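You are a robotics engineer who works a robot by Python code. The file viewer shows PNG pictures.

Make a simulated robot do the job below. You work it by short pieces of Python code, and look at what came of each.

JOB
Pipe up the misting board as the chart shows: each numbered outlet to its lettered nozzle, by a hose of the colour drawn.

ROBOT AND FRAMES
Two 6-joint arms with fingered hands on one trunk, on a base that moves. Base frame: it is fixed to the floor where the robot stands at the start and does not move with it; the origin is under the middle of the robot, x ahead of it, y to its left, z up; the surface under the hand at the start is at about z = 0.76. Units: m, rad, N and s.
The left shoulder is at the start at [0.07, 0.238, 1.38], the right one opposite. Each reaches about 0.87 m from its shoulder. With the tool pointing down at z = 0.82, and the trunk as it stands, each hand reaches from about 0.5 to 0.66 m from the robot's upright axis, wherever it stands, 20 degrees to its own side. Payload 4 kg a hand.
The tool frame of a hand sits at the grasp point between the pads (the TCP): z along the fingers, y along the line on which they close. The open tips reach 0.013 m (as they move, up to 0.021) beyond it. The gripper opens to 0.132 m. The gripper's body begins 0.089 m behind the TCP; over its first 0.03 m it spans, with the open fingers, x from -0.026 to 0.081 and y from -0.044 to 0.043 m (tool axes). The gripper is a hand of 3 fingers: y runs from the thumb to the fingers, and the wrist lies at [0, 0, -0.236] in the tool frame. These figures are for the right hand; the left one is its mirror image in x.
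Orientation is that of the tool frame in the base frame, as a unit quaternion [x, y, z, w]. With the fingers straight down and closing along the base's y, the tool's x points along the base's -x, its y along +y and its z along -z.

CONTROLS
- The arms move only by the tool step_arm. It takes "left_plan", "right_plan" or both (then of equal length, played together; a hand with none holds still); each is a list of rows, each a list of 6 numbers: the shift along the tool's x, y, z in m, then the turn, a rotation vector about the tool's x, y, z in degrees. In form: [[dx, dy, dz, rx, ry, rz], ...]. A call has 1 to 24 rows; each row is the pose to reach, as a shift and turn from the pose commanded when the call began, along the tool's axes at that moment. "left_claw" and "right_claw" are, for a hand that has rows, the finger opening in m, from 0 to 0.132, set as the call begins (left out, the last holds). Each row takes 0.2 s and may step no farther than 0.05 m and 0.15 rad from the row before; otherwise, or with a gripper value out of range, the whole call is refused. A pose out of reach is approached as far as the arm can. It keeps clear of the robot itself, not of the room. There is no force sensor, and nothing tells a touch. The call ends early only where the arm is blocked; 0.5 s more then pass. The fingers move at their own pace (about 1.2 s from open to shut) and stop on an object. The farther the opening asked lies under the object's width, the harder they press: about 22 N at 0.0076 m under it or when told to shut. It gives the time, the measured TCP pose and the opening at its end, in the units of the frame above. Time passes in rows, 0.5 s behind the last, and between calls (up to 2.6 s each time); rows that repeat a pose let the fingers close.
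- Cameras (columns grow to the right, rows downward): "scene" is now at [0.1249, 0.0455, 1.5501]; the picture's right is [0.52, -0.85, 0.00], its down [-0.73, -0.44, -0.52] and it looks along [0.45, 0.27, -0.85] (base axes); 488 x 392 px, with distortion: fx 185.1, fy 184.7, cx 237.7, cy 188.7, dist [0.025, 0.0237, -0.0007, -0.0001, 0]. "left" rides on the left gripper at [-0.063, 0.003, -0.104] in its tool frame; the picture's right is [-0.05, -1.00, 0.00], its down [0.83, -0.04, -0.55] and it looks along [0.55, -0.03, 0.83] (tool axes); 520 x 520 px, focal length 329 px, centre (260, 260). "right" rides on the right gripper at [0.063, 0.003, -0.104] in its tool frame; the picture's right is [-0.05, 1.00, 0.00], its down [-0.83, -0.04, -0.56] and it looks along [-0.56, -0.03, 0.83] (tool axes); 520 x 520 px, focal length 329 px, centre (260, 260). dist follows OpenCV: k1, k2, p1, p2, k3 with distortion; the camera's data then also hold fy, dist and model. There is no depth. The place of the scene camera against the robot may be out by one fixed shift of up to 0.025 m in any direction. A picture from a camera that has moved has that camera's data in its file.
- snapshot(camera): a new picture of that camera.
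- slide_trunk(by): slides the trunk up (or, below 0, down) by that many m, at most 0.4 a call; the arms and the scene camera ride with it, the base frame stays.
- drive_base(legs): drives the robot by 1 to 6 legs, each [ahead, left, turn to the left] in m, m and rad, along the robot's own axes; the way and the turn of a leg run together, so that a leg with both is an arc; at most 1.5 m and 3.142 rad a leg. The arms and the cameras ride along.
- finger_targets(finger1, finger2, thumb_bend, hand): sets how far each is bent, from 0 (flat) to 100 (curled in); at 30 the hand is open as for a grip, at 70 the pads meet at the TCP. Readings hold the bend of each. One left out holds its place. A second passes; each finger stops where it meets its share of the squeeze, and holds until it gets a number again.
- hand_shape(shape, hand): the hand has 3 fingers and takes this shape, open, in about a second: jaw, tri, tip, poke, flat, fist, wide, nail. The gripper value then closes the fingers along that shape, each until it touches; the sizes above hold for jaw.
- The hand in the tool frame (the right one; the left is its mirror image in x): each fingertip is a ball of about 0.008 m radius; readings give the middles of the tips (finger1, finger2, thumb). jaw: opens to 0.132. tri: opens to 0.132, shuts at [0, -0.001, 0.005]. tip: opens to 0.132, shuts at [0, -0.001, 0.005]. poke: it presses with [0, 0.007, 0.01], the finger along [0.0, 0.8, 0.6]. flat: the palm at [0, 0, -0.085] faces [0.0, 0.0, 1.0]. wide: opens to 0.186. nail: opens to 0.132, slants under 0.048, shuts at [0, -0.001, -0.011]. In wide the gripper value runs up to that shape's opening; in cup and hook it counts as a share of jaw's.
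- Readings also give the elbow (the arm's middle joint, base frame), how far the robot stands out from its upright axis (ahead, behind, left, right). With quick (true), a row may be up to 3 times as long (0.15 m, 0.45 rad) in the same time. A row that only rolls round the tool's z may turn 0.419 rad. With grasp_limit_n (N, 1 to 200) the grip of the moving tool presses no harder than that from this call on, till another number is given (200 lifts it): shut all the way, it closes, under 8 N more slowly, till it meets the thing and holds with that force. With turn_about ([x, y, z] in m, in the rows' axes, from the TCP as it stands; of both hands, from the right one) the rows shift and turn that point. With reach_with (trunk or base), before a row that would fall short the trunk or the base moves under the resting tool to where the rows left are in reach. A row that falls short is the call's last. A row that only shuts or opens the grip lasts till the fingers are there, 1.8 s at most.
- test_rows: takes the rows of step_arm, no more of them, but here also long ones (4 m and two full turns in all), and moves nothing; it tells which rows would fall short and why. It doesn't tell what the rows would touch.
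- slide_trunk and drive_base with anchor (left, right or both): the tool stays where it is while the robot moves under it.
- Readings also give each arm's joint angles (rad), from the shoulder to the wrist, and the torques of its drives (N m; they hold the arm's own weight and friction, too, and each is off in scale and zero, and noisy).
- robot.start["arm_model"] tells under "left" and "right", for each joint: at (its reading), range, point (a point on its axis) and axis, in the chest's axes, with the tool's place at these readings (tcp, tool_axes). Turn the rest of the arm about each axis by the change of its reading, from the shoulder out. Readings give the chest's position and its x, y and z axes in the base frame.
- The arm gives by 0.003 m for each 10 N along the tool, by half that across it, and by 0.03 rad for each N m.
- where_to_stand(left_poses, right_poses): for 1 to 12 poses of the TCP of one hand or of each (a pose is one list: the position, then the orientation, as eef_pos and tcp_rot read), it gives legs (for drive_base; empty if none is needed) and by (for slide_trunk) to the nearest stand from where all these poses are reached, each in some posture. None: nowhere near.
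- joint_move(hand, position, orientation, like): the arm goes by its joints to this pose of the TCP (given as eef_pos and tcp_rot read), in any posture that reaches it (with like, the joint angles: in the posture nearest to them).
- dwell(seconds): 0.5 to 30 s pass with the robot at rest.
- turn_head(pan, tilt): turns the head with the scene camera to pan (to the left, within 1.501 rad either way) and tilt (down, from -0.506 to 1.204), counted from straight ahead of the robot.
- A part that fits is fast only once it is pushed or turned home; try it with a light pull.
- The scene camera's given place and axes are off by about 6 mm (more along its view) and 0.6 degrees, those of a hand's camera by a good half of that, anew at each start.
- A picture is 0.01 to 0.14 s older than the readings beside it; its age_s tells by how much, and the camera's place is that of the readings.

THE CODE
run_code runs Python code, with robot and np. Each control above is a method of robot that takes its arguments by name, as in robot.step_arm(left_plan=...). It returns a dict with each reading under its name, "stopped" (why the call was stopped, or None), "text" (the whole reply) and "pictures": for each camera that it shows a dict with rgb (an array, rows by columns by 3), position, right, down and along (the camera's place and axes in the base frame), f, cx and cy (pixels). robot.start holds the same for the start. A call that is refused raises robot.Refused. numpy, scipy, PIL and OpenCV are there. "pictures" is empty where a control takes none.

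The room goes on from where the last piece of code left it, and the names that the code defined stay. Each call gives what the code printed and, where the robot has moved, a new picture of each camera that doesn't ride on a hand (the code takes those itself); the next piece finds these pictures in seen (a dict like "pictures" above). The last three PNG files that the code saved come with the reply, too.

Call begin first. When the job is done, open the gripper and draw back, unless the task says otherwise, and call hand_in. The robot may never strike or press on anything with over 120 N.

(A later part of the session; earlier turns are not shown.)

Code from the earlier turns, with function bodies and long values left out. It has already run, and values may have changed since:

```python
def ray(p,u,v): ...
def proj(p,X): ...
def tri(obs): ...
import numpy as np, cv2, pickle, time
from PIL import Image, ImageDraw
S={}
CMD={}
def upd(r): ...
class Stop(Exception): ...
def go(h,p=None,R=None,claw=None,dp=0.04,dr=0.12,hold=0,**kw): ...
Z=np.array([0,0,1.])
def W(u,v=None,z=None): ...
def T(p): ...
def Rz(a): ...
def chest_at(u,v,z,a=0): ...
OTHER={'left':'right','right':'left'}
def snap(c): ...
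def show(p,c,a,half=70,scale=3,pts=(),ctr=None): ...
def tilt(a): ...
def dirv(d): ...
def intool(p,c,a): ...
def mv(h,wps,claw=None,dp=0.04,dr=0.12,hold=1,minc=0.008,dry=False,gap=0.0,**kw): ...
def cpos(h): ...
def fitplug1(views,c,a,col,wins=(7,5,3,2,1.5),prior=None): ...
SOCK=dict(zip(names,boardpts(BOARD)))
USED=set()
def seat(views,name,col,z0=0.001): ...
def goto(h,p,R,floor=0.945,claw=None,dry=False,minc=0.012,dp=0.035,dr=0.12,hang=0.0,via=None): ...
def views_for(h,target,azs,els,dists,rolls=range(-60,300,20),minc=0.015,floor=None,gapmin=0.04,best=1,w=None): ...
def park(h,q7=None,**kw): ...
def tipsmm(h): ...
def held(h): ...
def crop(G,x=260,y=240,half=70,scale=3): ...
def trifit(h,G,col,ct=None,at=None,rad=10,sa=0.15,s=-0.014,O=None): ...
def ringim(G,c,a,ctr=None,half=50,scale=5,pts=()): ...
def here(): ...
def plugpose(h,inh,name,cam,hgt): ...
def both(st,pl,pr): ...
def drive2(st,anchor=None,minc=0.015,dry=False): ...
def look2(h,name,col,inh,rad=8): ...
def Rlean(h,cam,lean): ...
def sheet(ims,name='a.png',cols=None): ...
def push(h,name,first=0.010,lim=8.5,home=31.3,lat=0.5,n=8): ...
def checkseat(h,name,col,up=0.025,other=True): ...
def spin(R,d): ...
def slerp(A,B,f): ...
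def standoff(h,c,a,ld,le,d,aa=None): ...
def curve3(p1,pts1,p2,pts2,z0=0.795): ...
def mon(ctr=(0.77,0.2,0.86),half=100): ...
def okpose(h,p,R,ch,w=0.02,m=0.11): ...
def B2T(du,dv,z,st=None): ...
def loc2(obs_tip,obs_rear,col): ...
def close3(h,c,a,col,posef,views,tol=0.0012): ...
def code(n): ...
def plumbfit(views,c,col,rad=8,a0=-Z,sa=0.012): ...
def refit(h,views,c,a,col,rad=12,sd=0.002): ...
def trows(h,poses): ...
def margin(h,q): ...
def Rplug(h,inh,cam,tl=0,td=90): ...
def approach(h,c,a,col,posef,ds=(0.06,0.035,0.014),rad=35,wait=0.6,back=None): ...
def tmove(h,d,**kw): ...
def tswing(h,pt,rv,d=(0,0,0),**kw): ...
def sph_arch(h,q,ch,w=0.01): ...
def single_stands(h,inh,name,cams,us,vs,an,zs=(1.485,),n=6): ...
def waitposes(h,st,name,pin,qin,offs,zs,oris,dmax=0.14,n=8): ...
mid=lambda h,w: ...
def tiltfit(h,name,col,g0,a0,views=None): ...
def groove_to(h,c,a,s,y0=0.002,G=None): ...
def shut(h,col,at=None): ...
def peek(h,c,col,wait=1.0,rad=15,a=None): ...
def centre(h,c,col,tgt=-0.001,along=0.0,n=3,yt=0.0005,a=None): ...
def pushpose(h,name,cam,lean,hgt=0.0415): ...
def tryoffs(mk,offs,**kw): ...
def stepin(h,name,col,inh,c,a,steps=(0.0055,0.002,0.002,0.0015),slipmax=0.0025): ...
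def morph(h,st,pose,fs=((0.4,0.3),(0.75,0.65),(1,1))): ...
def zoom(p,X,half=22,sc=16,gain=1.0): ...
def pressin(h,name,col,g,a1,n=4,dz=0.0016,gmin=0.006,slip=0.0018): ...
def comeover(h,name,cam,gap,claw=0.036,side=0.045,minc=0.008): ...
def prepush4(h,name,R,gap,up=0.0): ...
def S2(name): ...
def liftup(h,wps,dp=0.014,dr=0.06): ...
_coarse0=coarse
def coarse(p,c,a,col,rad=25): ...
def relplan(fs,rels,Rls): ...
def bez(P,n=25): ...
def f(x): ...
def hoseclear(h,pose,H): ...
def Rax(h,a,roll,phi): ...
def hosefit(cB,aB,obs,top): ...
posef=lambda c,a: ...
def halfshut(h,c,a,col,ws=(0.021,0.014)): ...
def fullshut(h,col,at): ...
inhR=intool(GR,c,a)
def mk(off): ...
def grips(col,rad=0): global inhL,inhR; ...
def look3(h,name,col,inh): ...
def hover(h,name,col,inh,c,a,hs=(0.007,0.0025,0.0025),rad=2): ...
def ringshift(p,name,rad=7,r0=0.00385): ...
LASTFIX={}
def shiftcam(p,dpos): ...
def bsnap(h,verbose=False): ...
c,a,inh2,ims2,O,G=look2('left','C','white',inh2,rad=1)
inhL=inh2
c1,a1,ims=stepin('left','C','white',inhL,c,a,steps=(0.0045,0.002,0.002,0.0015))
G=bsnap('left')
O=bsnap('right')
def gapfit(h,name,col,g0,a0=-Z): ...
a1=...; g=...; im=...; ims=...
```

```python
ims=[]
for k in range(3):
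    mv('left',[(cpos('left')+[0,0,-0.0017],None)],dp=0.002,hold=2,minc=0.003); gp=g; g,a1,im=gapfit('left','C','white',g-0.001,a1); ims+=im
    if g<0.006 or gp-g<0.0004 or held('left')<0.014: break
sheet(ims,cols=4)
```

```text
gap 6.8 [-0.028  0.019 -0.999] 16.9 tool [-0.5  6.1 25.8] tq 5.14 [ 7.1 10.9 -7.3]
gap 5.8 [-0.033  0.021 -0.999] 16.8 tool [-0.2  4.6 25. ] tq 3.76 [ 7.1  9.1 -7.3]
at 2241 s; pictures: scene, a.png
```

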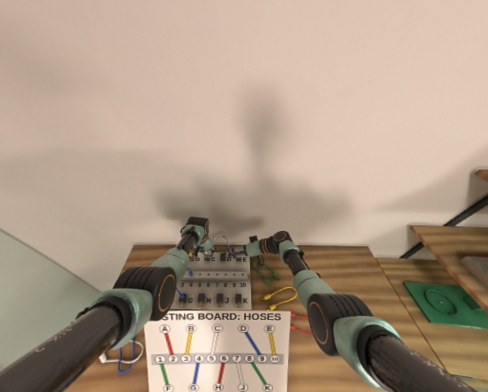

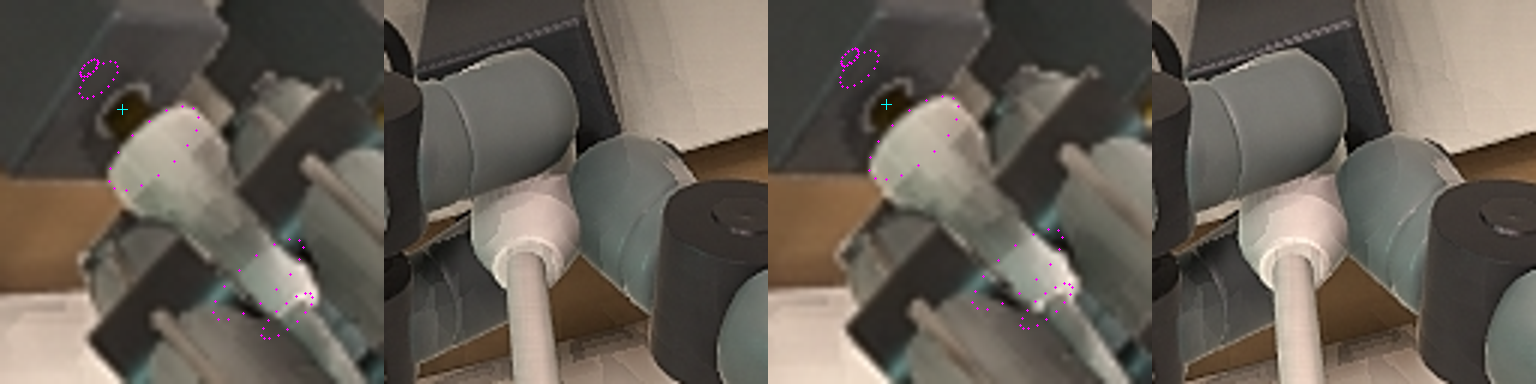

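```python
mv('left',[(cpos('left')+[0,0,-0.0012],None)],dp=0.002,hold=2,minc=0.003); g,a1,ims=gapfit('left','C','white',g-0.001,a1)
print(mv('left',[pushpose('left','C',160,0,0.0425),pushpose('left','C',160,0,0.022)],dry=True,minc=0.003))
mv('left',[(cpos('left')+[0,0,0.0015],None)],dp=0.002,hold=1,minc=0.003)
go('left',claw=0.02,hold=2,grasp_limit_n=200); print(tipsmm('left')); g,a1,im=gapfit('left','C','white',g,a1); ims+=im
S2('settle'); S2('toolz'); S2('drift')
sheet(ims,cols=4)
```

```text
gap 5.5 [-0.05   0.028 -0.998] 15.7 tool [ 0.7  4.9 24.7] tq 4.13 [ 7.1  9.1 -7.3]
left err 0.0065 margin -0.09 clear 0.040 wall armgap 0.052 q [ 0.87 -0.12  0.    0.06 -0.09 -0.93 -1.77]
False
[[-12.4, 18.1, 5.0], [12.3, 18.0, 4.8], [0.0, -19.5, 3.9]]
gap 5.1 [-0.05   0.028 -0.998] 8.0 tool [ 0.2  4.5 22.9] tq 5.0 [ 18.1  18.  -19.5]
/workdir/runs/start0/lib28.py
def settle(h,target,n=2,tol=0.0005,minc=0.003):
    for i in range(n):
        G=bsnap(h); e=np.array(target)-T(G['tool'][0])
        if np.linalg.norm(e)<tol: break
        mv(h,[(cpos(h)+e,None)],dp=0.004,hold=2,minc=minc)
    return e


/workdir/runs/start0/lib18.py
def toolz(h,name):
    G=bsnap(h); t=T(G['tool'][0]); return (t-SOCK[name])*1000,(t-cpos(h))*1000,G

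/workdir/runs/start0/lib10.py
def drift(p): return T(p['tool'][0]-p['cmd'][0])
at 2245 s; pictures: scene, a.png
```

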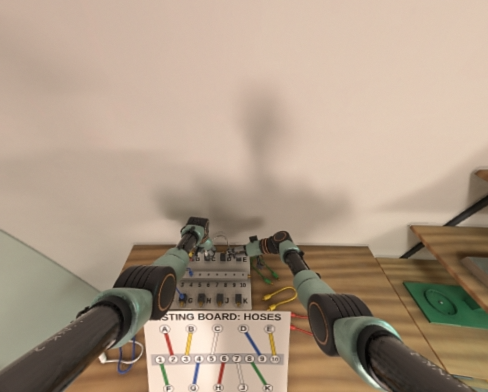

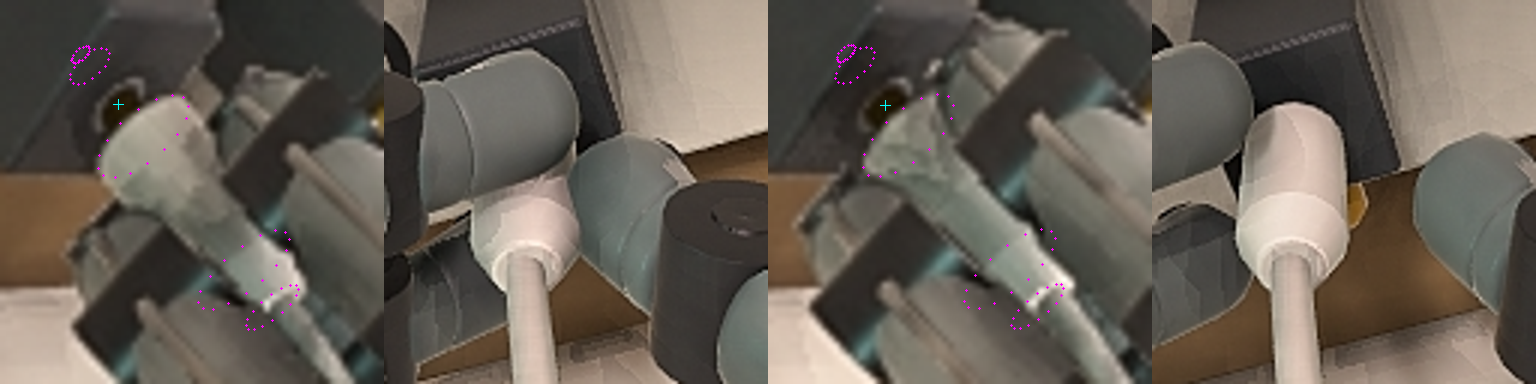

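```python
prw=(cpos('right'),CMD['right'][1])
for st in ((0.222,0.109,1.44,0),(0.24,0.105,1.46,0),(0.245,0.10,1.46,0),(0.235,0.103,1.45,0)):
    for hg in (0.043,0.022): both(st,pushpose('left','C',160,0,hg),prw)
```

```text
(0.222, 0.109, 1.44, 0) True L ([0.63, -0.14, 0.0, 0.66, -0.12, -1.3, -1.81], 0.2, 0.04, 'wall') R ([0.4, -0.13, 0.0, 0.82, 0.96, -1.17, -2.52], 0.14, 0.03, 'chart') gap 0.048 d 0.137
(0.222, 0.109, 1.44, 0) True L ([0.7, -0.13, 0.0, 0.46, -0.11, -1.17, -1.79], 0.22, 0.04, 'wall') R ([0.4, -0.13, 0.0, 0.82, 0.96, -1.17, -2.52], 0.14, 0.03, 'chart') gap 0.055 d 0.145
(0.24, 0.105, 1.46, 0) True L ([0.57, -0.13, 0.0, 0.7, -0.12, -1.28, -1.81], 0.19, 0.041, 'wall') R ([0.37, -0.14, 0.0, 0.8, 0.97, -1.14, -2.57], 0.13, 0.04, 'chart') gap 0.048 d 0.137
(0.24, 0.105, 1.46, 0) True L ([0.64, -0.13, 0.0, 0.51, -0.11, -1.15, -1.8], 0.21, 0.04, 'wall') R ([0.37, -0.14, 0.0, 0.8, 0.97, -1.14, -2.57], 0.13, 0.04, 'chart') gap 0.055 d 0.145
(0.245, 0.1, 1.46, 0) True L ([0.53, -0.13, 0.0, 0.76, -0.11, -1.3, -1.82], 0.18, 0.041, 'wall') R ([0.35, -0.15, 0.0, 0.83, 0.96, -1.14, -2.56], 0.12, 0.039, 'chart') gap 0.048 d 0.137
(0.245, 0.1, 1.46, 0) True L ([0.59, -0.12, 0.0, 0.59, -0.11, -1.19, -1.81], 0.21, 0.04, 'wall') R ([0.35, -0.15, 0.0, 0.83, 0.96, -1.14, -2.56], 0.12, 0.039, 'chart') gap 0.055 d 0.145
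(0.235, 0.103, 1.45, 0) True L ([0.57, -0.13, 0.0, 0.73, -0.11, -1.31, -1.82], 0.19, 0.041, 'wall') R ([0.37, -0.14, 0.0, 0.84, 0.96, -1.16, -2.53], 0.13, 0.034, 'chart') gap 0.048 d 0.137
(0.235, 0.103, 1.45, 0) True L ([0.63, -0.13, 0.0, 0.56, -0.11, -1.19, -1.81], 0.21, 0.04, 'wall') R ([0.37, -0.14, 0.0, 0.84, 0.96, -1.16, -2.53], 0.13, 0.034, 'chart') gap 0.055 d 0.145
at 2245 s; pictures: none, as the robot has not moved
```

```python
TARGET=None
def plugrel(h,name,col,gap,rad=8):
    """standing plug in the hand's own picture: returns tool position relative to the socket"""
    G=snap(h); c0=SOCK[name]+[0,0,gap]; c=c0
    if rad: c,_=_coarse0(G,c0,-Z,col,rad)
    c,a,info=fitplug1([G],c,-Z,col,(5,4,3,2,2),lambda cc,aa:np.r_[[*((aa+Z)/0.02)]*4,[(cc-c0)[2]/0.0007]*4,(cc-c0)/0.01])
    return T(G['tool'][0])-(c-c0)*[1,1,0],c,a,info,G
def prepush5(h,name,col,R,gap,n=2):
    tcp=SOCK[name]+[0,0,gap+0.035]-T(R@np.array([0,0.004,0.0045]))
    mv(h,[(np.r_[cpos(h)[:2],max(cpos(h)[2],tcp[2]-0.008)],None),(tcp,R)],dp=0.005,dr=0.05,hold=2,minc=0.003)
    for k in range(n+1):
        t,c,a,info,G=plugrel(h,name,col,gap); e=tcp-t; print('off',(e*1000).round(1),info['score'])
        if info['score']<25 or np.linalg.norm(e)>0.006: sheet([show(G,c,a,65,4)]); raise Stop('bad fit')
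        if np.linalg.norm(e[:2])<0.0007 or k==n: break
        mv(h,[(cpos(h)+e,None)],dp=0.004,hold=2,minc=0.003)
    ims=[show(G,c,a,65,3)]
    upd(robot.finger_targets(finger1=71,finger2=71,thumb_bend=71,hand=h)); upd(robot.dwell(seconds=0.5)); print('tips',tipsmm(h)); return ims+[crop(snap(h),260,225,65,3)]
mv('left',[(cpos('left')+[0,0,0.018],None)],dp=0.006,hold=0,minc=0.003)
drive2((*here()[:2],1.447,0),anchor='both')
ims=prepush5('left','C','white',Rlean('left',160,0),0.005); O=bsnap('right'); sheet(ims+[zoom(O,SOCK['C']+[0,0,0.022],half=39,sc=5)])
```

```text
at [ 0.222  0.109  1.448 -0.115]
off [-1.2  1.4  1.1] 43.3
off [ 0.8 -0.2 -0.5] 44.3
off [-1.5  0.1  1. ] 37.4
tips [[-11.5, 5.2, 3.3], [11.8, 6.2, 3.8], [0.9, -7.2, 3.2]]
at 2255 s; pictures: scene, a.png
```

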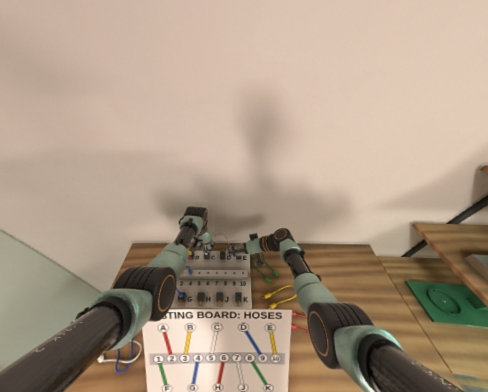

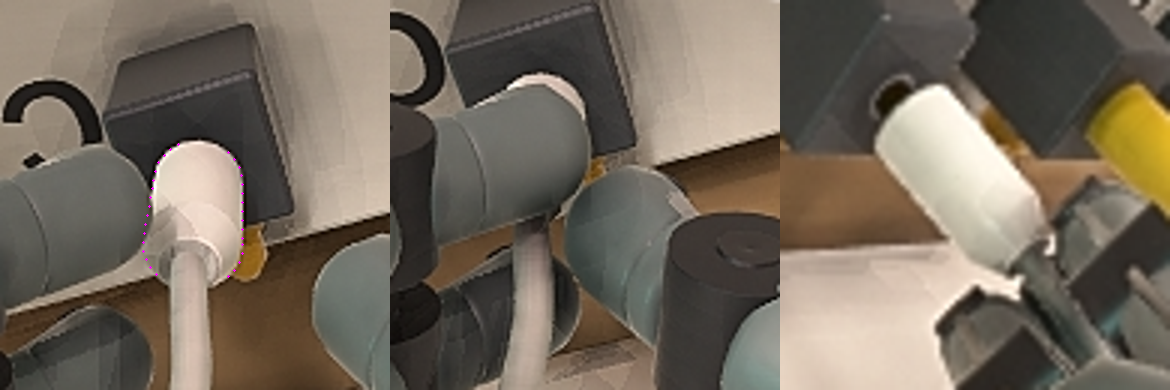

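```python
push('left','C'); ims,G,O=checkseat('left','C','white',up=0.02); sheet(ims+[zoom(O,SOCK['C']+[0,0,0.012],half=31,sc=8)])
```

```text
tool [ 2.3  5.9 38. ] defl [-0.1  2.3  4.4] dtq 2.9 [ 5.  6. -7.]
 tool [ 2.8  5.  36.5] defl [0.4 2.6 5.8] dtq 3.8 [ 6.  6. -8.]
 tool [ 4.6  4.9 37.2] defl [2.4 3.3 9.5] dtq 6.0 [ 6.  6. -7.]
seat left [-0.   0.8  8. ] [42]
seat right [ 0.5 -0.1  5.1] [41]
at 2264 s; pictures: scene, a.png
```

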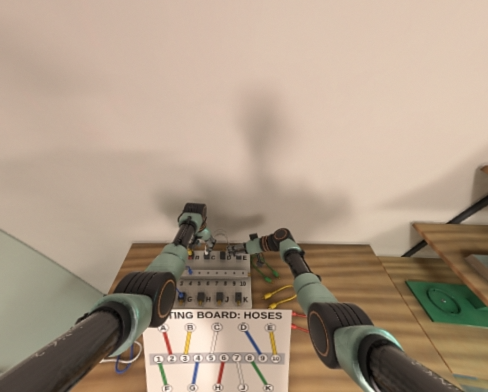

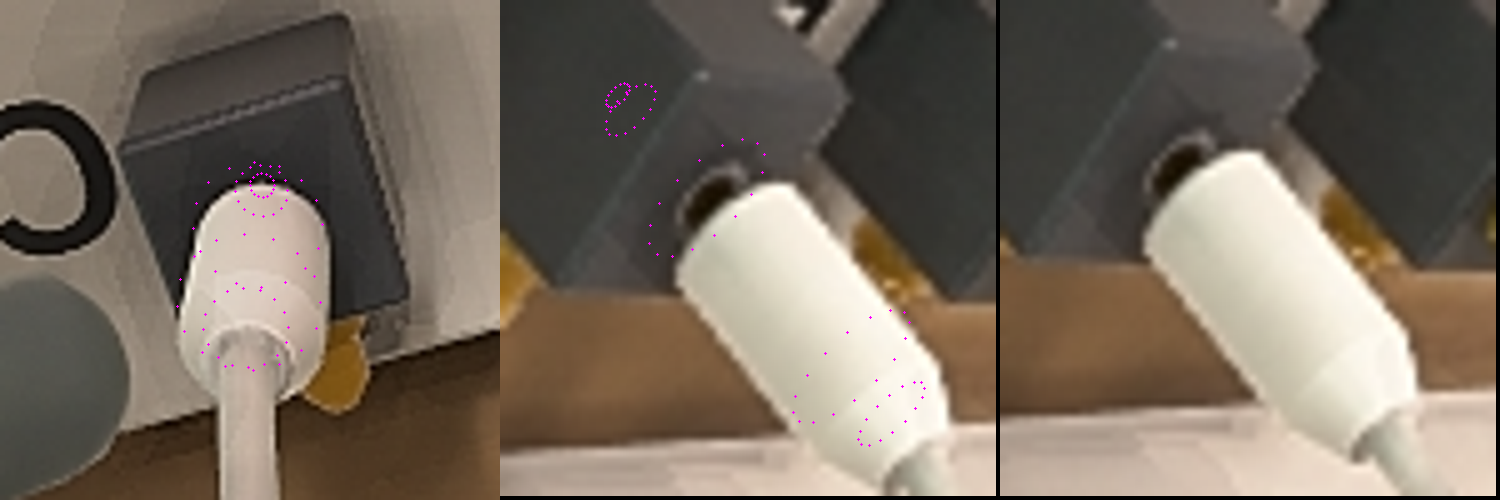

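```python
def push2(h,name,col,gap,ff=(0,0),steps=(0.008,0.003,0.002,0.002,0.002,0.002,0.002),lim=12,home=31.3,lat=0.5):
    """ff: sideways command per metre of load travel, against the arm's outward give"""
    G=snap(h); t0=(T(G['tool'][0])-SOCK[name])*1000; d0=(T(G['tool'][0])-cpos(h))*1000; t=t0; tq0=S[h+'_joint torques'][0]; tot=0; ims=[]; p0=cpos(h)
    for i,dz in enumerate(steps):
        load=max(0,tot+dz-0.005)-max(0,tot-0.005); e=(t0-t)/1000*lat; e[:2]+=np.array(ff)*load; e[2]=-dz; zp=t[2]; tot+=dz
        mv(h,[(cpos(h)+e,None)],dp=0.002,hold=2,minc=0.003,tol=0.02); G=snap(h); t=(T(G['tool'][0])-SOCK[name])*1000; d=(T(G['tool'][0])-cpos(h))*1000
        O=bsnap(OTHER[h])
        try: gs=(seat([O],name,col,gap)[0]-SOCK[name])[2]*1000
        except Exception: gs=99
        print(' tool',(t-t0*[1,1,0]).round(1),'defl',(d-d0).round(1),'dtq %.1f'%(tq0-S[h+'_joint torques'][0]),(np.array(S[h+'_fingertips'])[:,1]*1000).round(),'gap %.1f'%gs); ims.append(zoom(O,SOCK[name]+[0,0,0.022],half=39,sc=5))
        if t[2]<home-3 or (d-d0)[2]>lim or (t[2]<home+0.7 and zp-t[2]<0.8) or gs<0.6: break
    mv(h,[(np.r_[p0[:2],cpos(h)[2]+(d-d0)[2]*0.001+0.006],None)],dp=0.004,hold=0,minc=0.003,tol=0.02); go(h,claw=0.03,hold=2); return ims
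ims=prepush5('left','C','white',Rlean('left',160,0),0.005)
ims+=push2('left','C','white',0.005,ff=(-0.3,-0.2)); sheet(ims,cols=4)
```

```text
off [-1.6  1.1  1. ] 44.1
off [ 0.9 -0.3 -1.3] 42.8
off [-0.5 -0.2 -0.1] 42.2
tips [[-12.7, 6.0, 4.1], [11.9, 5.7, 3.6], [-0.1, -8.1, 2.8]]
 tool [ 0.3  0.2 38. ] defl [1.2 0.8 1.4] dtq 1.9 [ 6.  6. -7.] gap 4.6
 tool [-0.3 -1.9 36.4] defl [ 1.7 -0.6  2.9] dtq 4.5 [ 6.  5. -8.] gap 3.9
 tool [-0.1 -1.6 36.2] defl [ 2.4 -0.8  4.7] dtq 5.0 [ 6.  5. -7.] gap 3.2
 tool [-1.2 -1.4 32.5] defl [ 1.8 -1.1  2.9] dtq 4.8 [ 5.  8. -8.] gap -0.2
at 2276 s; pictures: scene, a.png
```

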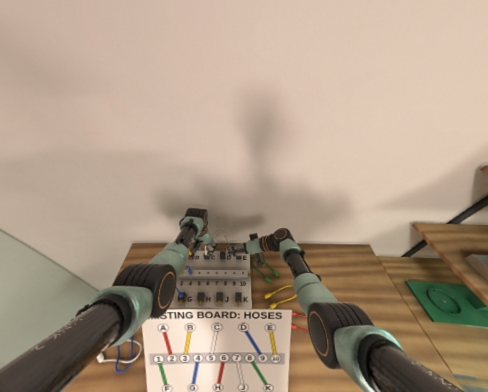

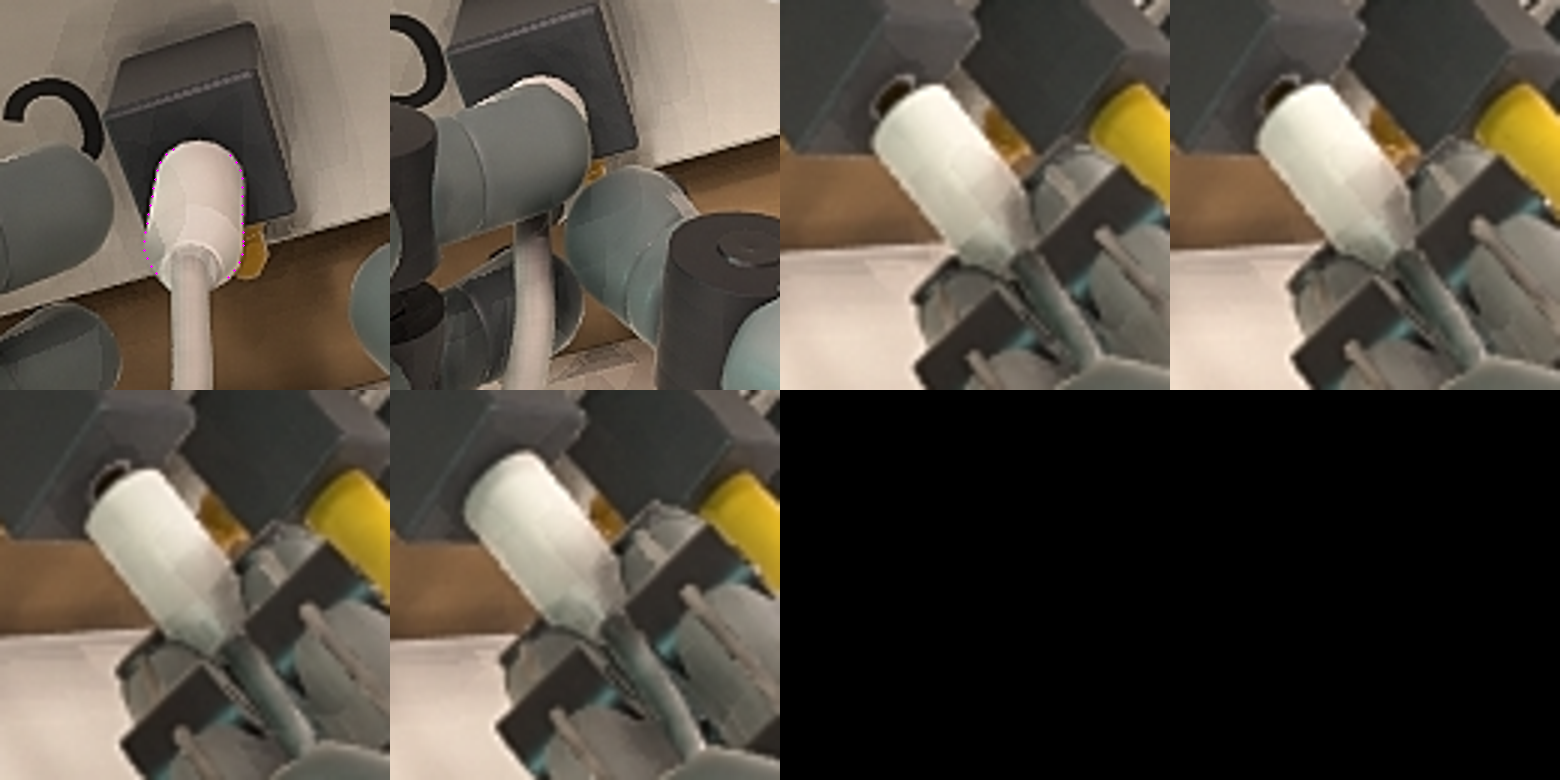

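```python
ims,G,O=checkseat('left','C','white',up=0.012)
mv('left',[(cpos('left')+dirv(170)*0.03+[0,0,0.02],None),(cpos('left')+dirv(160)*0.04+[0,0.01,0.14],None)],dp=0.012,hold=0,minc=0.003)
GR=snap('right'); c_,a_,info=trifit('right',GR,'white',*inhR,rad=0); print(info,tipsmm('right')); inhR=intool(GR,c_,a_); USED.add('C')
sheet(ims+[show(GR,c_,a_,62,4),Image.fromarray(GR['rgb'])],cols=4)
S5=single_stands('right',inhR,'5',(-110,-125,-140),(0.15,0.18,0.21),(0.22,0.25,0.28),(15,25,35))
S5.sort(key=lambda s:-min(s[2],s[3]*5))
for s in S5[:14]: print(s[:6],s[6].round(2),round(sph_arch('right',s[6],chest_at(*s[0][:3],np.radians(s[0][3]))),3))
```

```text
seat left [-0.   0.4  1.6] [45]
seat right [ 0.1 -0.   0.5] [42]
{'n': [32], 'med': 0.37, 'score': 22.5, 's': -0.0146, 'ct': array([ 1.4,  2.6, 19. ]), 'at': array([ 0.099, -0.01 ,  0.995])} [[12.5, 9.6, 4.9], [-12.1, 11.3, 5.1], [0.4, -12.1, 5.1]]
((0.15, 0.22, 1.485, 35), -110, 0.35, 0.048, 'chart', 0.94) [ 0.28  0.09  0.    0.94  0.17 -1.16 -2.27] -0.012
((0.15, 0.25, 1.485, 25), -110, 0.23, 0.059, 'chart', 0.75) [ 0.41 -0.02  0.    0.75  0.07 -1.11 -2.38] -0.012
((0.15, 0.22, 1.485, 35), -125, 0.34, 0.046, 'chart', 0.97) [ 0.27  0.08  0.    0.97  0.14 -1.15 -1.99] -0.017
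((0.15, 0.22, 1.485, 35), -140, 0.33, 0.045, 'chart', 0.98) [ 0.25  0.07  0.    0.98  0.1  -1.14 -1.71] -0.021
((0.15, 0.25, 1.485, 25), -125, 0.22, 0.057, 'chart', 0.79) [ 0.39 -0.03  0.    0.79  0.04 -1.1  -2.1 ] -0.017
((0.15, 0.25, 1.485, 35), -110, 0.4, 0.044, 'chart', 1.01) [ 0.22  0.14  0.    1.01  0.22 -1.17 -2.29] -0.012
((0.15, 0.28, 1.485, 35), -110, 0.45, 0.043, 'chart', 1.07) [ 0.17  0.2   0.    1.07  0.28 -1.18 -2.31] -0.012
((0.15, 0.25, 1.485, 35), -125, 0.39, 0.043, 'chart', 1.04) [ 0.21  0.14  0.    1.04  0.19 -1.16 -2.01] -0.017
((0.15, 0.28, 1.485, 35), -125, 0.45, 0.042, 'chart', 1.1) [ 0.15  0.19  0.    1.1   0.25 -1.17 -2.03] -0.017
((0.15, 0.25, 1.485, 35), -140, 0.38, 0.042, 'chart', 1.06) [ 0.19  0.12  0.    1.06  0.15 -1.16 -1.73] -0.021
((0.15, 0.25, 1.485, 25), -140, 0.21, 0.055, 'chart', 0.82) [ 0.37 -0.04  0.    0.82 -0.   -1.1  -1.82] -0.021
((0.15, 0.28, 1.485, 35), -140, 0.44, 0.041, 'chart', 1.11) [ 0.14  0.18  0.    1.11  0.21 -1.17 -1.75] -0.021
((0.18, 0.22, 1.485, 35), -110, 0.32, 0.04, 'chart', 1.08) [ 0.19  0.06  0.    1.08  0.14 -1.19 -2.24] -0.012
((0.18, 0.22, 1.485, 35), -125, 0.31, 0.039, 'chart', 1.1) [ 0.17  0.05  0.    1.1   0.1  -1.18 -1.96] -0.017
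at 2280 s; pictures: scene, a.png
```

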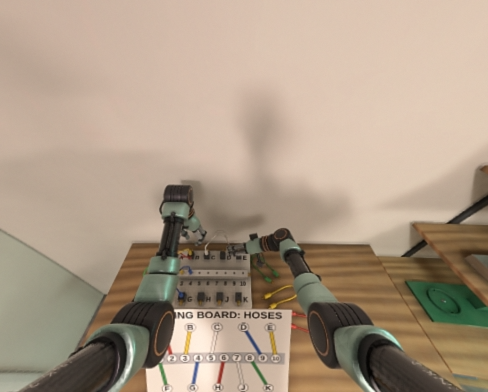

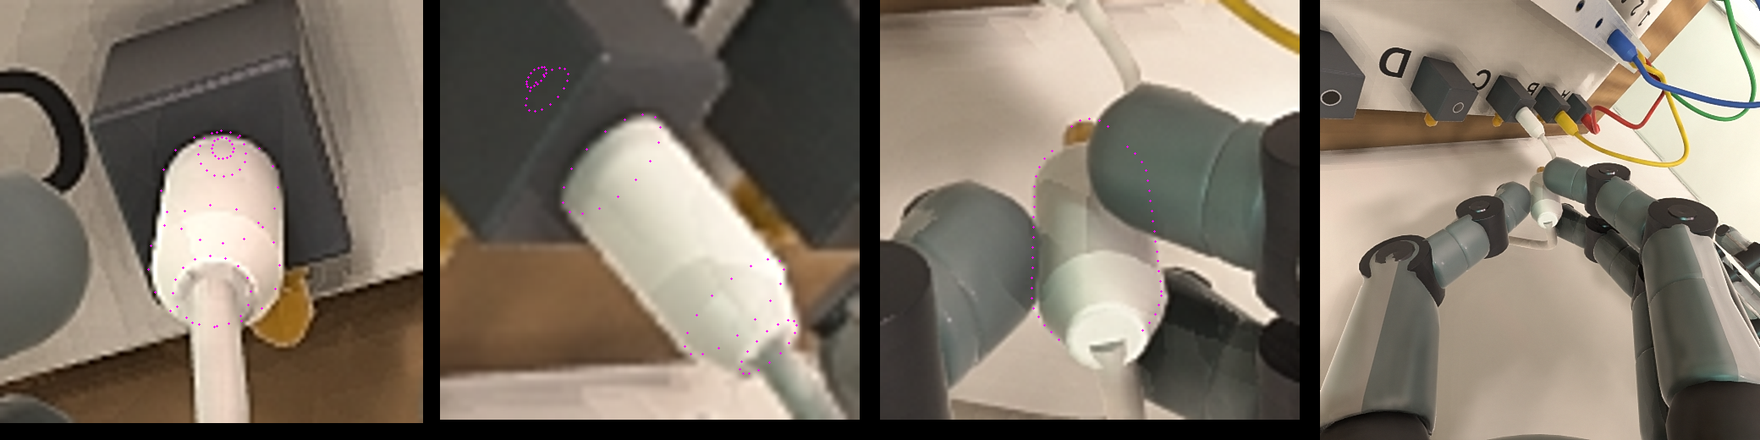

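```python
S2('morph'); park('left'); CAM_=-112
P5=plugpose('right',inhR,'5',CAM_,0.06); P5=(P5[0]+[0.004,-0.012,0],P5[1]); print(P5[0])
morph('right',(0.15,0.225,1.485,30),P5)
GR=snap('right'); c_,a_,info=trifit('right',GR,'white',*inhR,rad=0); print(info,tipsmm('right')); inhR=intool(GR,c_,a_)
vs=views_for('left',SOCK['5']+[0,0,0.015],[140,150,160],[25,35],[0.30,0.34,0.38],floor=0.945,best=6,rolls=range(-180,180,20))
for v in vs: print({k:(round(float(v[k]),3)) for k in('az','el','d','roll','clear','gap')},v['p'])
sheet([Image.fromarray(GR['rgb']).resize((780,780))])
```

```text
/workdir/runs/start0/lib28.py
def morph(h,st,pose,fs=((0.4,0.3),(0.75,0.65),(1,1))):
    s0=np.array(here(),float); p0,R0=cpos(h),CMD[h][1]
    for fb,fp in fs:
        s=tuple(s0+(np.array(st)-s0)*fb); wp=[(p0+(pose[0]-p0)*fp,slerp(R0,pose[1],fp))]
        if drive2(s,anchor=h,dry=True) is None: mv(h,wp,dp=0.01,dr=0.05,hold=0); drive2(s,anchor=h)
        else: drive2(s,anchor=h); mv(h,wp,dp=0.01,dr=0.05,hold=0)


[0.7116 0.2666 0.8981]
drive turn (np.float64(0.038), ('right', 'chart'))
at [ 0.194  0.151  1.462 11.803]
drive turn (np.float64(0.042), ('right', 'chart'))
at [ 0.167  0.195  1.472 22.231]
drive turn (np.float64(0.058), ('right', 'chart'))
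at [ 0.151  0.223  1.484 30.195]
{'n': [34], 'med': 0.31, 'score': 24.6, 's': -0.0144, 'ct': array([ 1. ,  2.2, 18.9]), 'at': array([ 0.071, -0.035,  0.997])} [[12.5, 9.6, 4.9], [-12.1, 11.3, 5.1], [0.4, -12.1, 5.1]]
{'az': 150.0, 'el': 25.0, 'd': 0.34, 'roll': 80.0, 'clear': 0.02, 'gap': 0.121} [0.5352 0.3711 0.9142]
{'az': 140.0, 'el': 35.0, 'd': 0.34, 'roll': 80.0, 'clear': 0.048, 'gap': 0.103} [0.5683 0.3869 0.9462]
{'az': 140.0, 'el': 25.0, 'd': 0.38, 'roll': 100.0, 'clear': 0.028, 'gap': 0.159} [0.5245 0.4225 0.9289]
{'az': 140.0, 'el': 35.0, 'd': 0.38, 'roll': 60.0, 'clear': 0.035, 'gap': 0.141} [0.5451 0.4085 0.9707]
at 2302 s; pictures: scene, a.png
```

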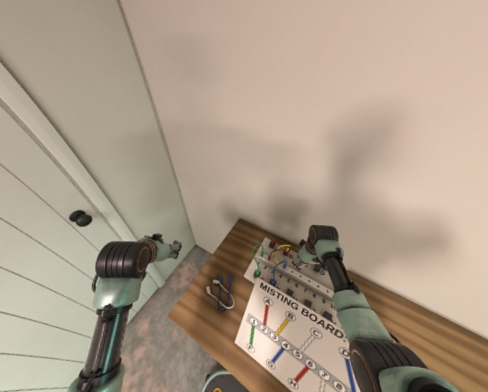

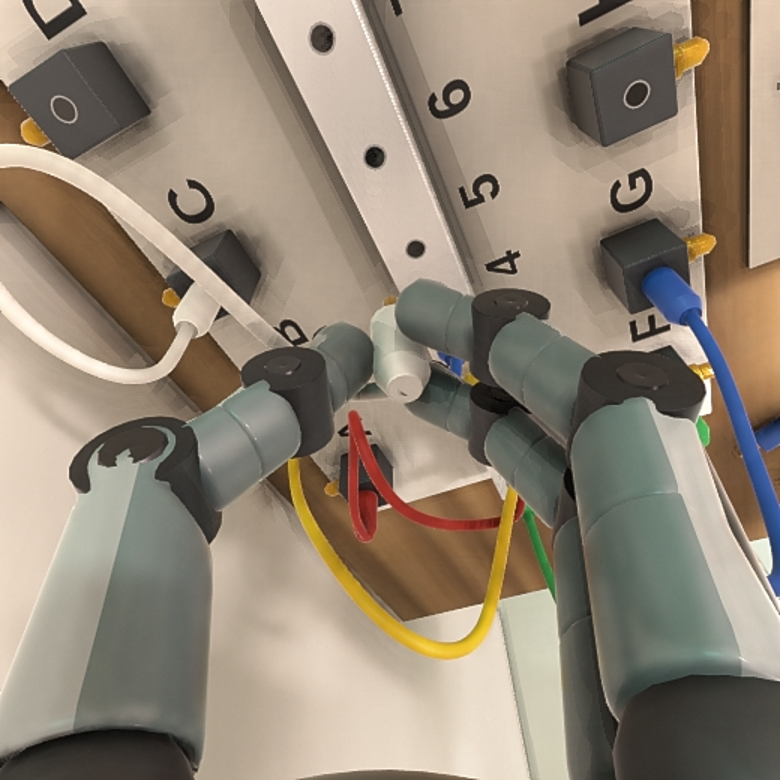

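```python
v=vs[2]; goto('left',v['p'],v['R'],claw=0.10); go('left',hold=1); TARGET=None
O=bsnap('left'); print(O['holes']); m=proj(O,W(SOCK['5']+[0,0,0.04]))[0].astype(int); sheet([Image.fromarray(O['rgb']).resize((780,780)),crop(O,m[0],m[1],78,5)])
```

```text
['5', '6', 'H']
at 2307 s; pictures: scene, a.png
```

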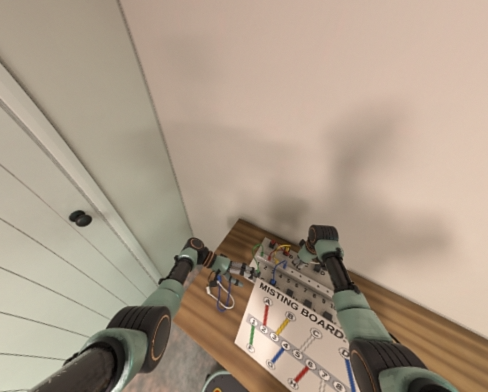

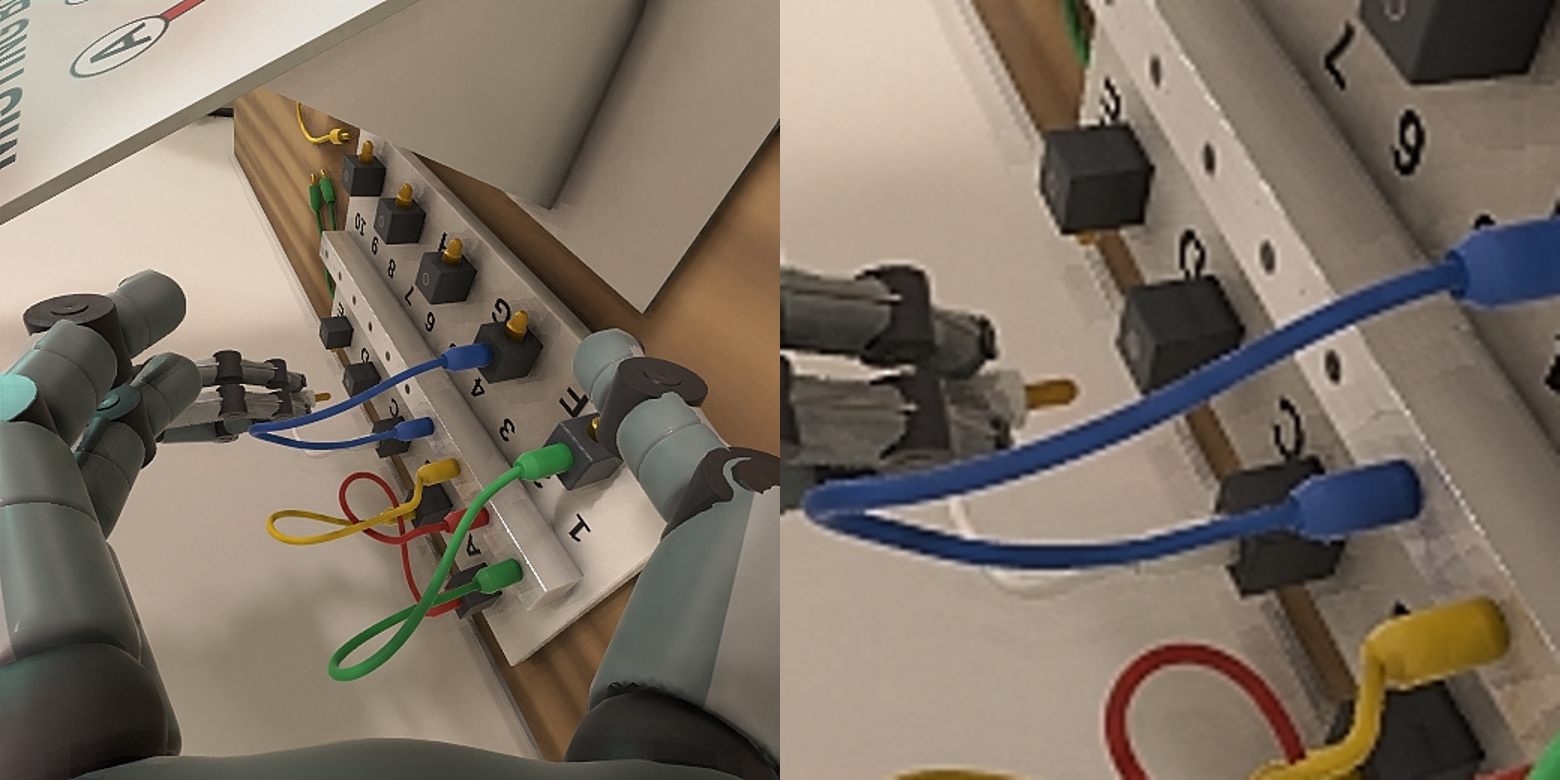

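```python
def orbit(h,X,deg): 
    p=cpos(h); return (X+Rz(deg)@(p-X),Rz(deg)@CMD[h][1])
mv('left',[orbit('left',SOCK['5'],-6)],dp=0.012,hold=1)
G=bsnap('right'); O=bsnap('left'); c_,a_,info=trifit('right',G,'white',*inhR,rad=0,O=O); print(info); inhR=intool(G,c_,a_)
P5=plugpose('right',inhR,'5',CAM_,0.016); mv('right',[(P5[0]+[0.002,-0.006,0.02],P5[1]),P5],dp=0.008,dr=0.04,hold=3,minc=0.003)
c,a,inh2,ims,O,G=look3('right','5','white',inhR); c,a,inh2,ims2,O,G=look2('right','5','white',inh2,rad=3); sheet(ims+ims2+[Image.fromarray(G['rgb']),Image.fromarray(O['rgb'])],cols=3)
```

```text
left err 0.0092 margin 0.11 clear 0.020 chart armgap 0.150 q [ 0.58 -0.08  0.    0.43  0.94 -1.58 -2.14]
Traceback (most recent call last):
  File "code466", line 3, in <module>
    mv('left',[orbit('left',SOCK['5'],-6)],dp=0.012,hold=1)
    ~~^^^^^^^^^^^^^^^^^^^^^^^^^^^^^^^^^^^^^^^^^^^^^^^^^^^^^
Stop: plan refused
at 2307 s; pictures: none, as the robot has not moved
```

```python
for d in ([0.02,0.025,0],[0.012,0.032,0],[0.005,0.04,0]):
    if mv('left',[(cpos('left')+d,None)],dry=True): break
mv('left',[(cpos('left')+d,None)],dp=0.012,hold=1)
G=bsnap('right'); O=bsnap('left'); c_,a_,info=trifit('right',G,'white',*inhR,rad=0,O=O); print(info); inhR=intool(G,c_,a_)
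P5=plugpose('right',inhR,'5',CAM_,0.016); mv('right',[(P5[0]+[0.002,-0.006,0.02],P5[1]),P5],dp=0.008,dr=0.04,hold=3,minc=0.003)
c,a,inh2,ims,O,G=look3('right','5','white',inhR); c,a,inh2,ims2,O,G=look2('right','5','white',inh2,rad=3); sheet(ims+ims2+[Image.fromarray(G['rgb']),Image.fromarray(O['rgb'])],cols=3)
```

```text
left err 0.0000 margin 0.14 clear 0.040 chart armgap 0.154 q [ 0.64 -0.06  0.    0.29  1.02 -1.48 -2.18]
{'n': [5, 31], 'med': 0.4, 'score': 24.6, 's': -0.0145, 'ct': array([ 1. ,  2.2, 19. ]), 'at': array([ 0.071, -0.033,  0.997])}
tip [ 1.9 -1.2 13. ] tilt 0.9 [ 0.015  0.003 -1.   ] inh [ 1.   0.9 20.2] [ 0.07 -0.05  1.  ] t-cmd [ 0.4 -0.9 -1.7] 32.7 3 7
tip [ 2.3 -1.5 12.9] tilt 2.5 inh [ 0.9  0.8 20.3] [ 0.09 -0.07  0.99] t-cmd [ 0.4 -0.9 -1.7] 27.6 [ 0.  -0.3 -0.   0.1 -0.  -0.9] 3 7
at 2311 s; pictures: scene, a.png
```

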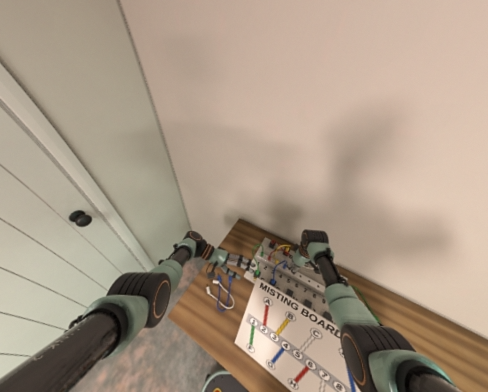

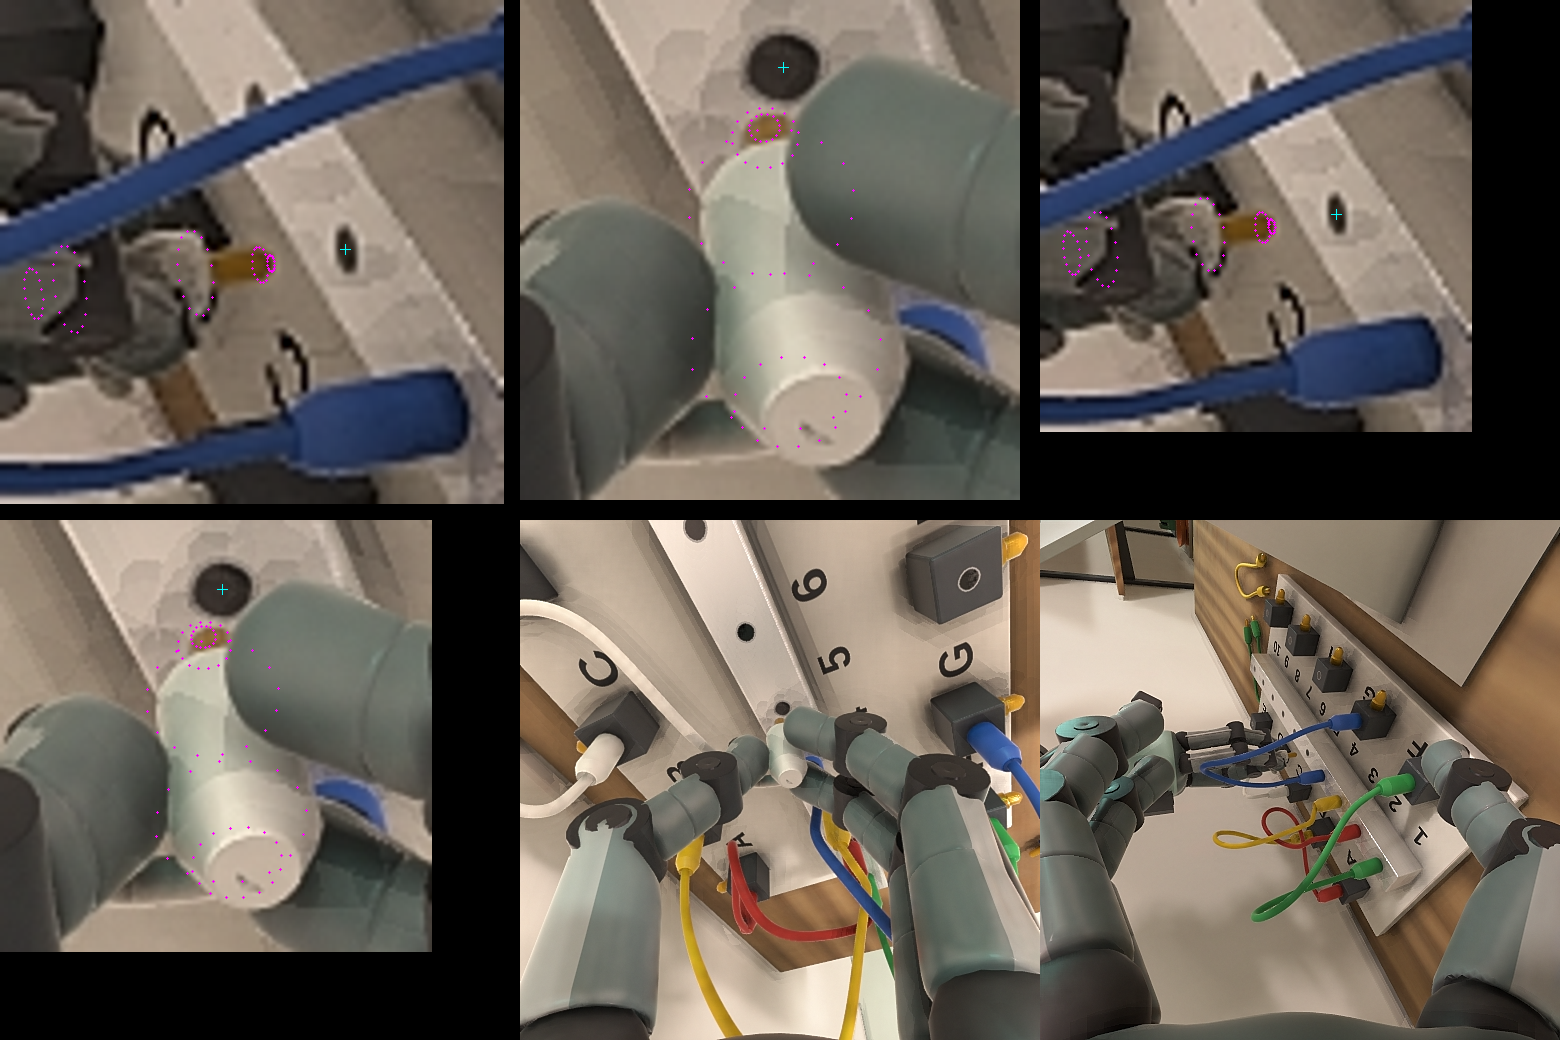

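```python
G=bsnap('right'); O=bsnap('left'); m=proj(O,W(SOCK['5']+[0,0,0.018]))[0].astype(int); print(m); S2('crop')
sheet([crop(G,262,228,50,8),crop(O,m[0],m[1],25,16)])
```

```text
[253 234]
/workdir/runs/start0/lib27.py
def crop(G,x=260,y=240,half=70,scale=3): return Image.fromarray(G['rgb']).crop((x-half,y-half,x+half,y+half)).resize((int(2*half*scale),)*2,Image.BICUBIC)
at 2311 s; pictures: a.png
```

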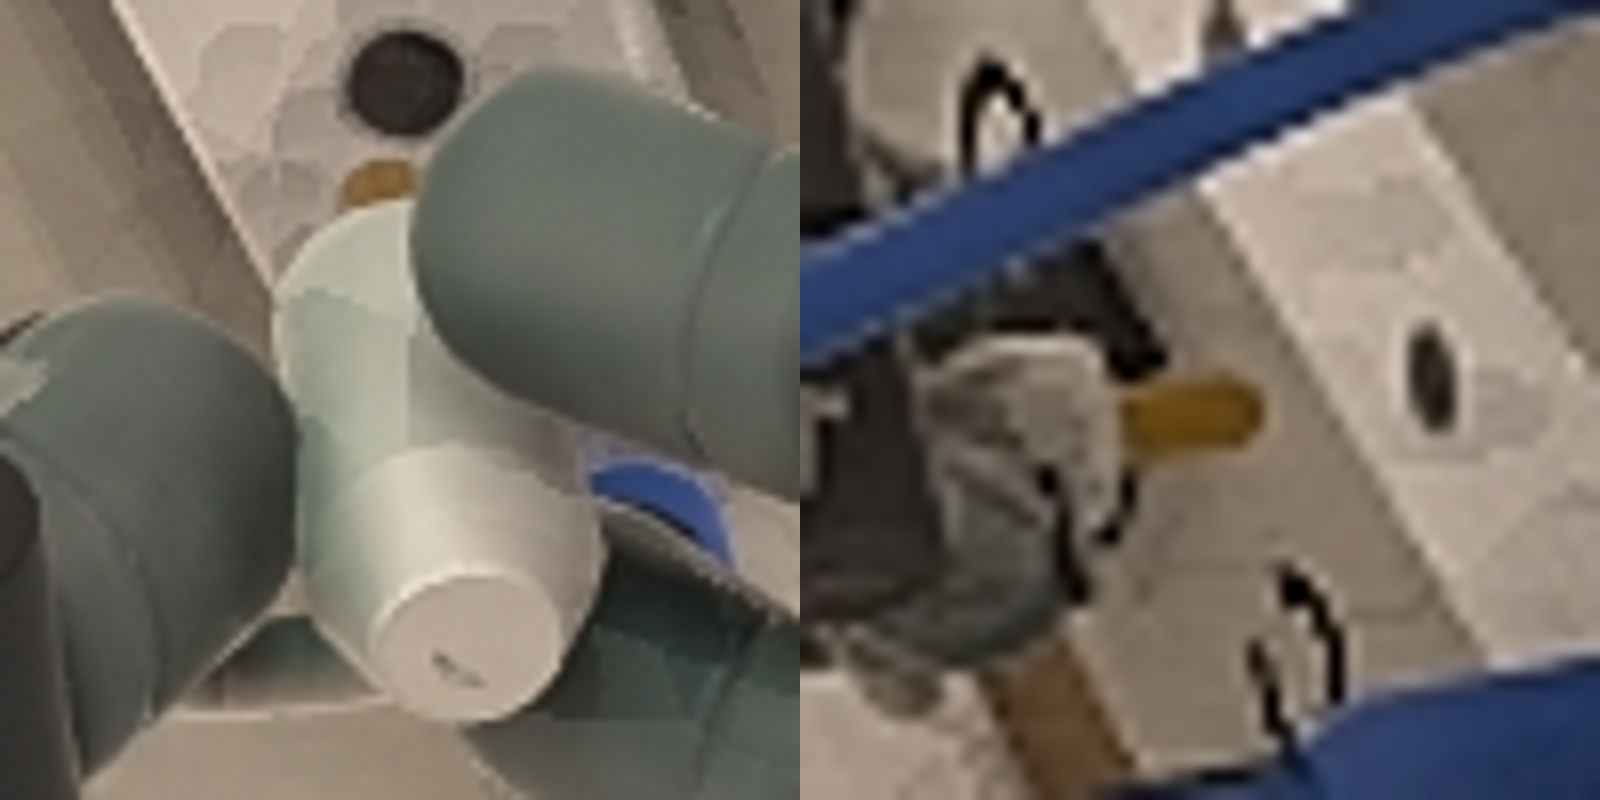

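```python
def markplug(G,O,ballG,ballO,rearG):
    X,r=tri([(G,*ballG),(O,*ballO)]); o,d=ray(G,*rearG); L=0.0388; b=(X-o)@d; t=b-np.sqrt(max(L*L-(np.linalg.norm(X-o)**2-b*b),0)); Rr_=o+d*t; a=(X-Rr_)/L; a/=np.linalg.norm(a)
    print('res',r); return T(X-0.0108*a),T(a)
fG=lambda x,y:(212+x/8-0.5,178+y/8-0.5); fO=lambda x,y:(m[0]-25+(x-800)/16-0.5,m[1]-25+y/16-0.5)
c,a=markplug(G,O,fG(388,208),fO(1222,410),fG(466,647)); inh2=intool(G,c,a)
print('tip',((c+0.0138*a-SOCK['5'])*1000).round(1),a.round(3),tilt(a),inh2)
sheet([ringim(O,c,a,ctr=SOCK['5']+[0,0,0.016],half=25,scale=14,pts=[SOCK['5']]),ringim(G,c,a,half=50,scale=7,pts=[SOCK['5']])])
```

```text
res [array([ 0.1, -0.1]), array([-0. ,  0.1])]
tip [ 1.4 -1.2 13.2] [ 0.036 -0.047 -0.998] (np.float64(3.4), np.float64(-53.0)) (array([0.0006, 0.0019, 0.0201]), array([ 0.1055, -0.0835,  0.9909]))
at 2311 s; pictures: a.png
```

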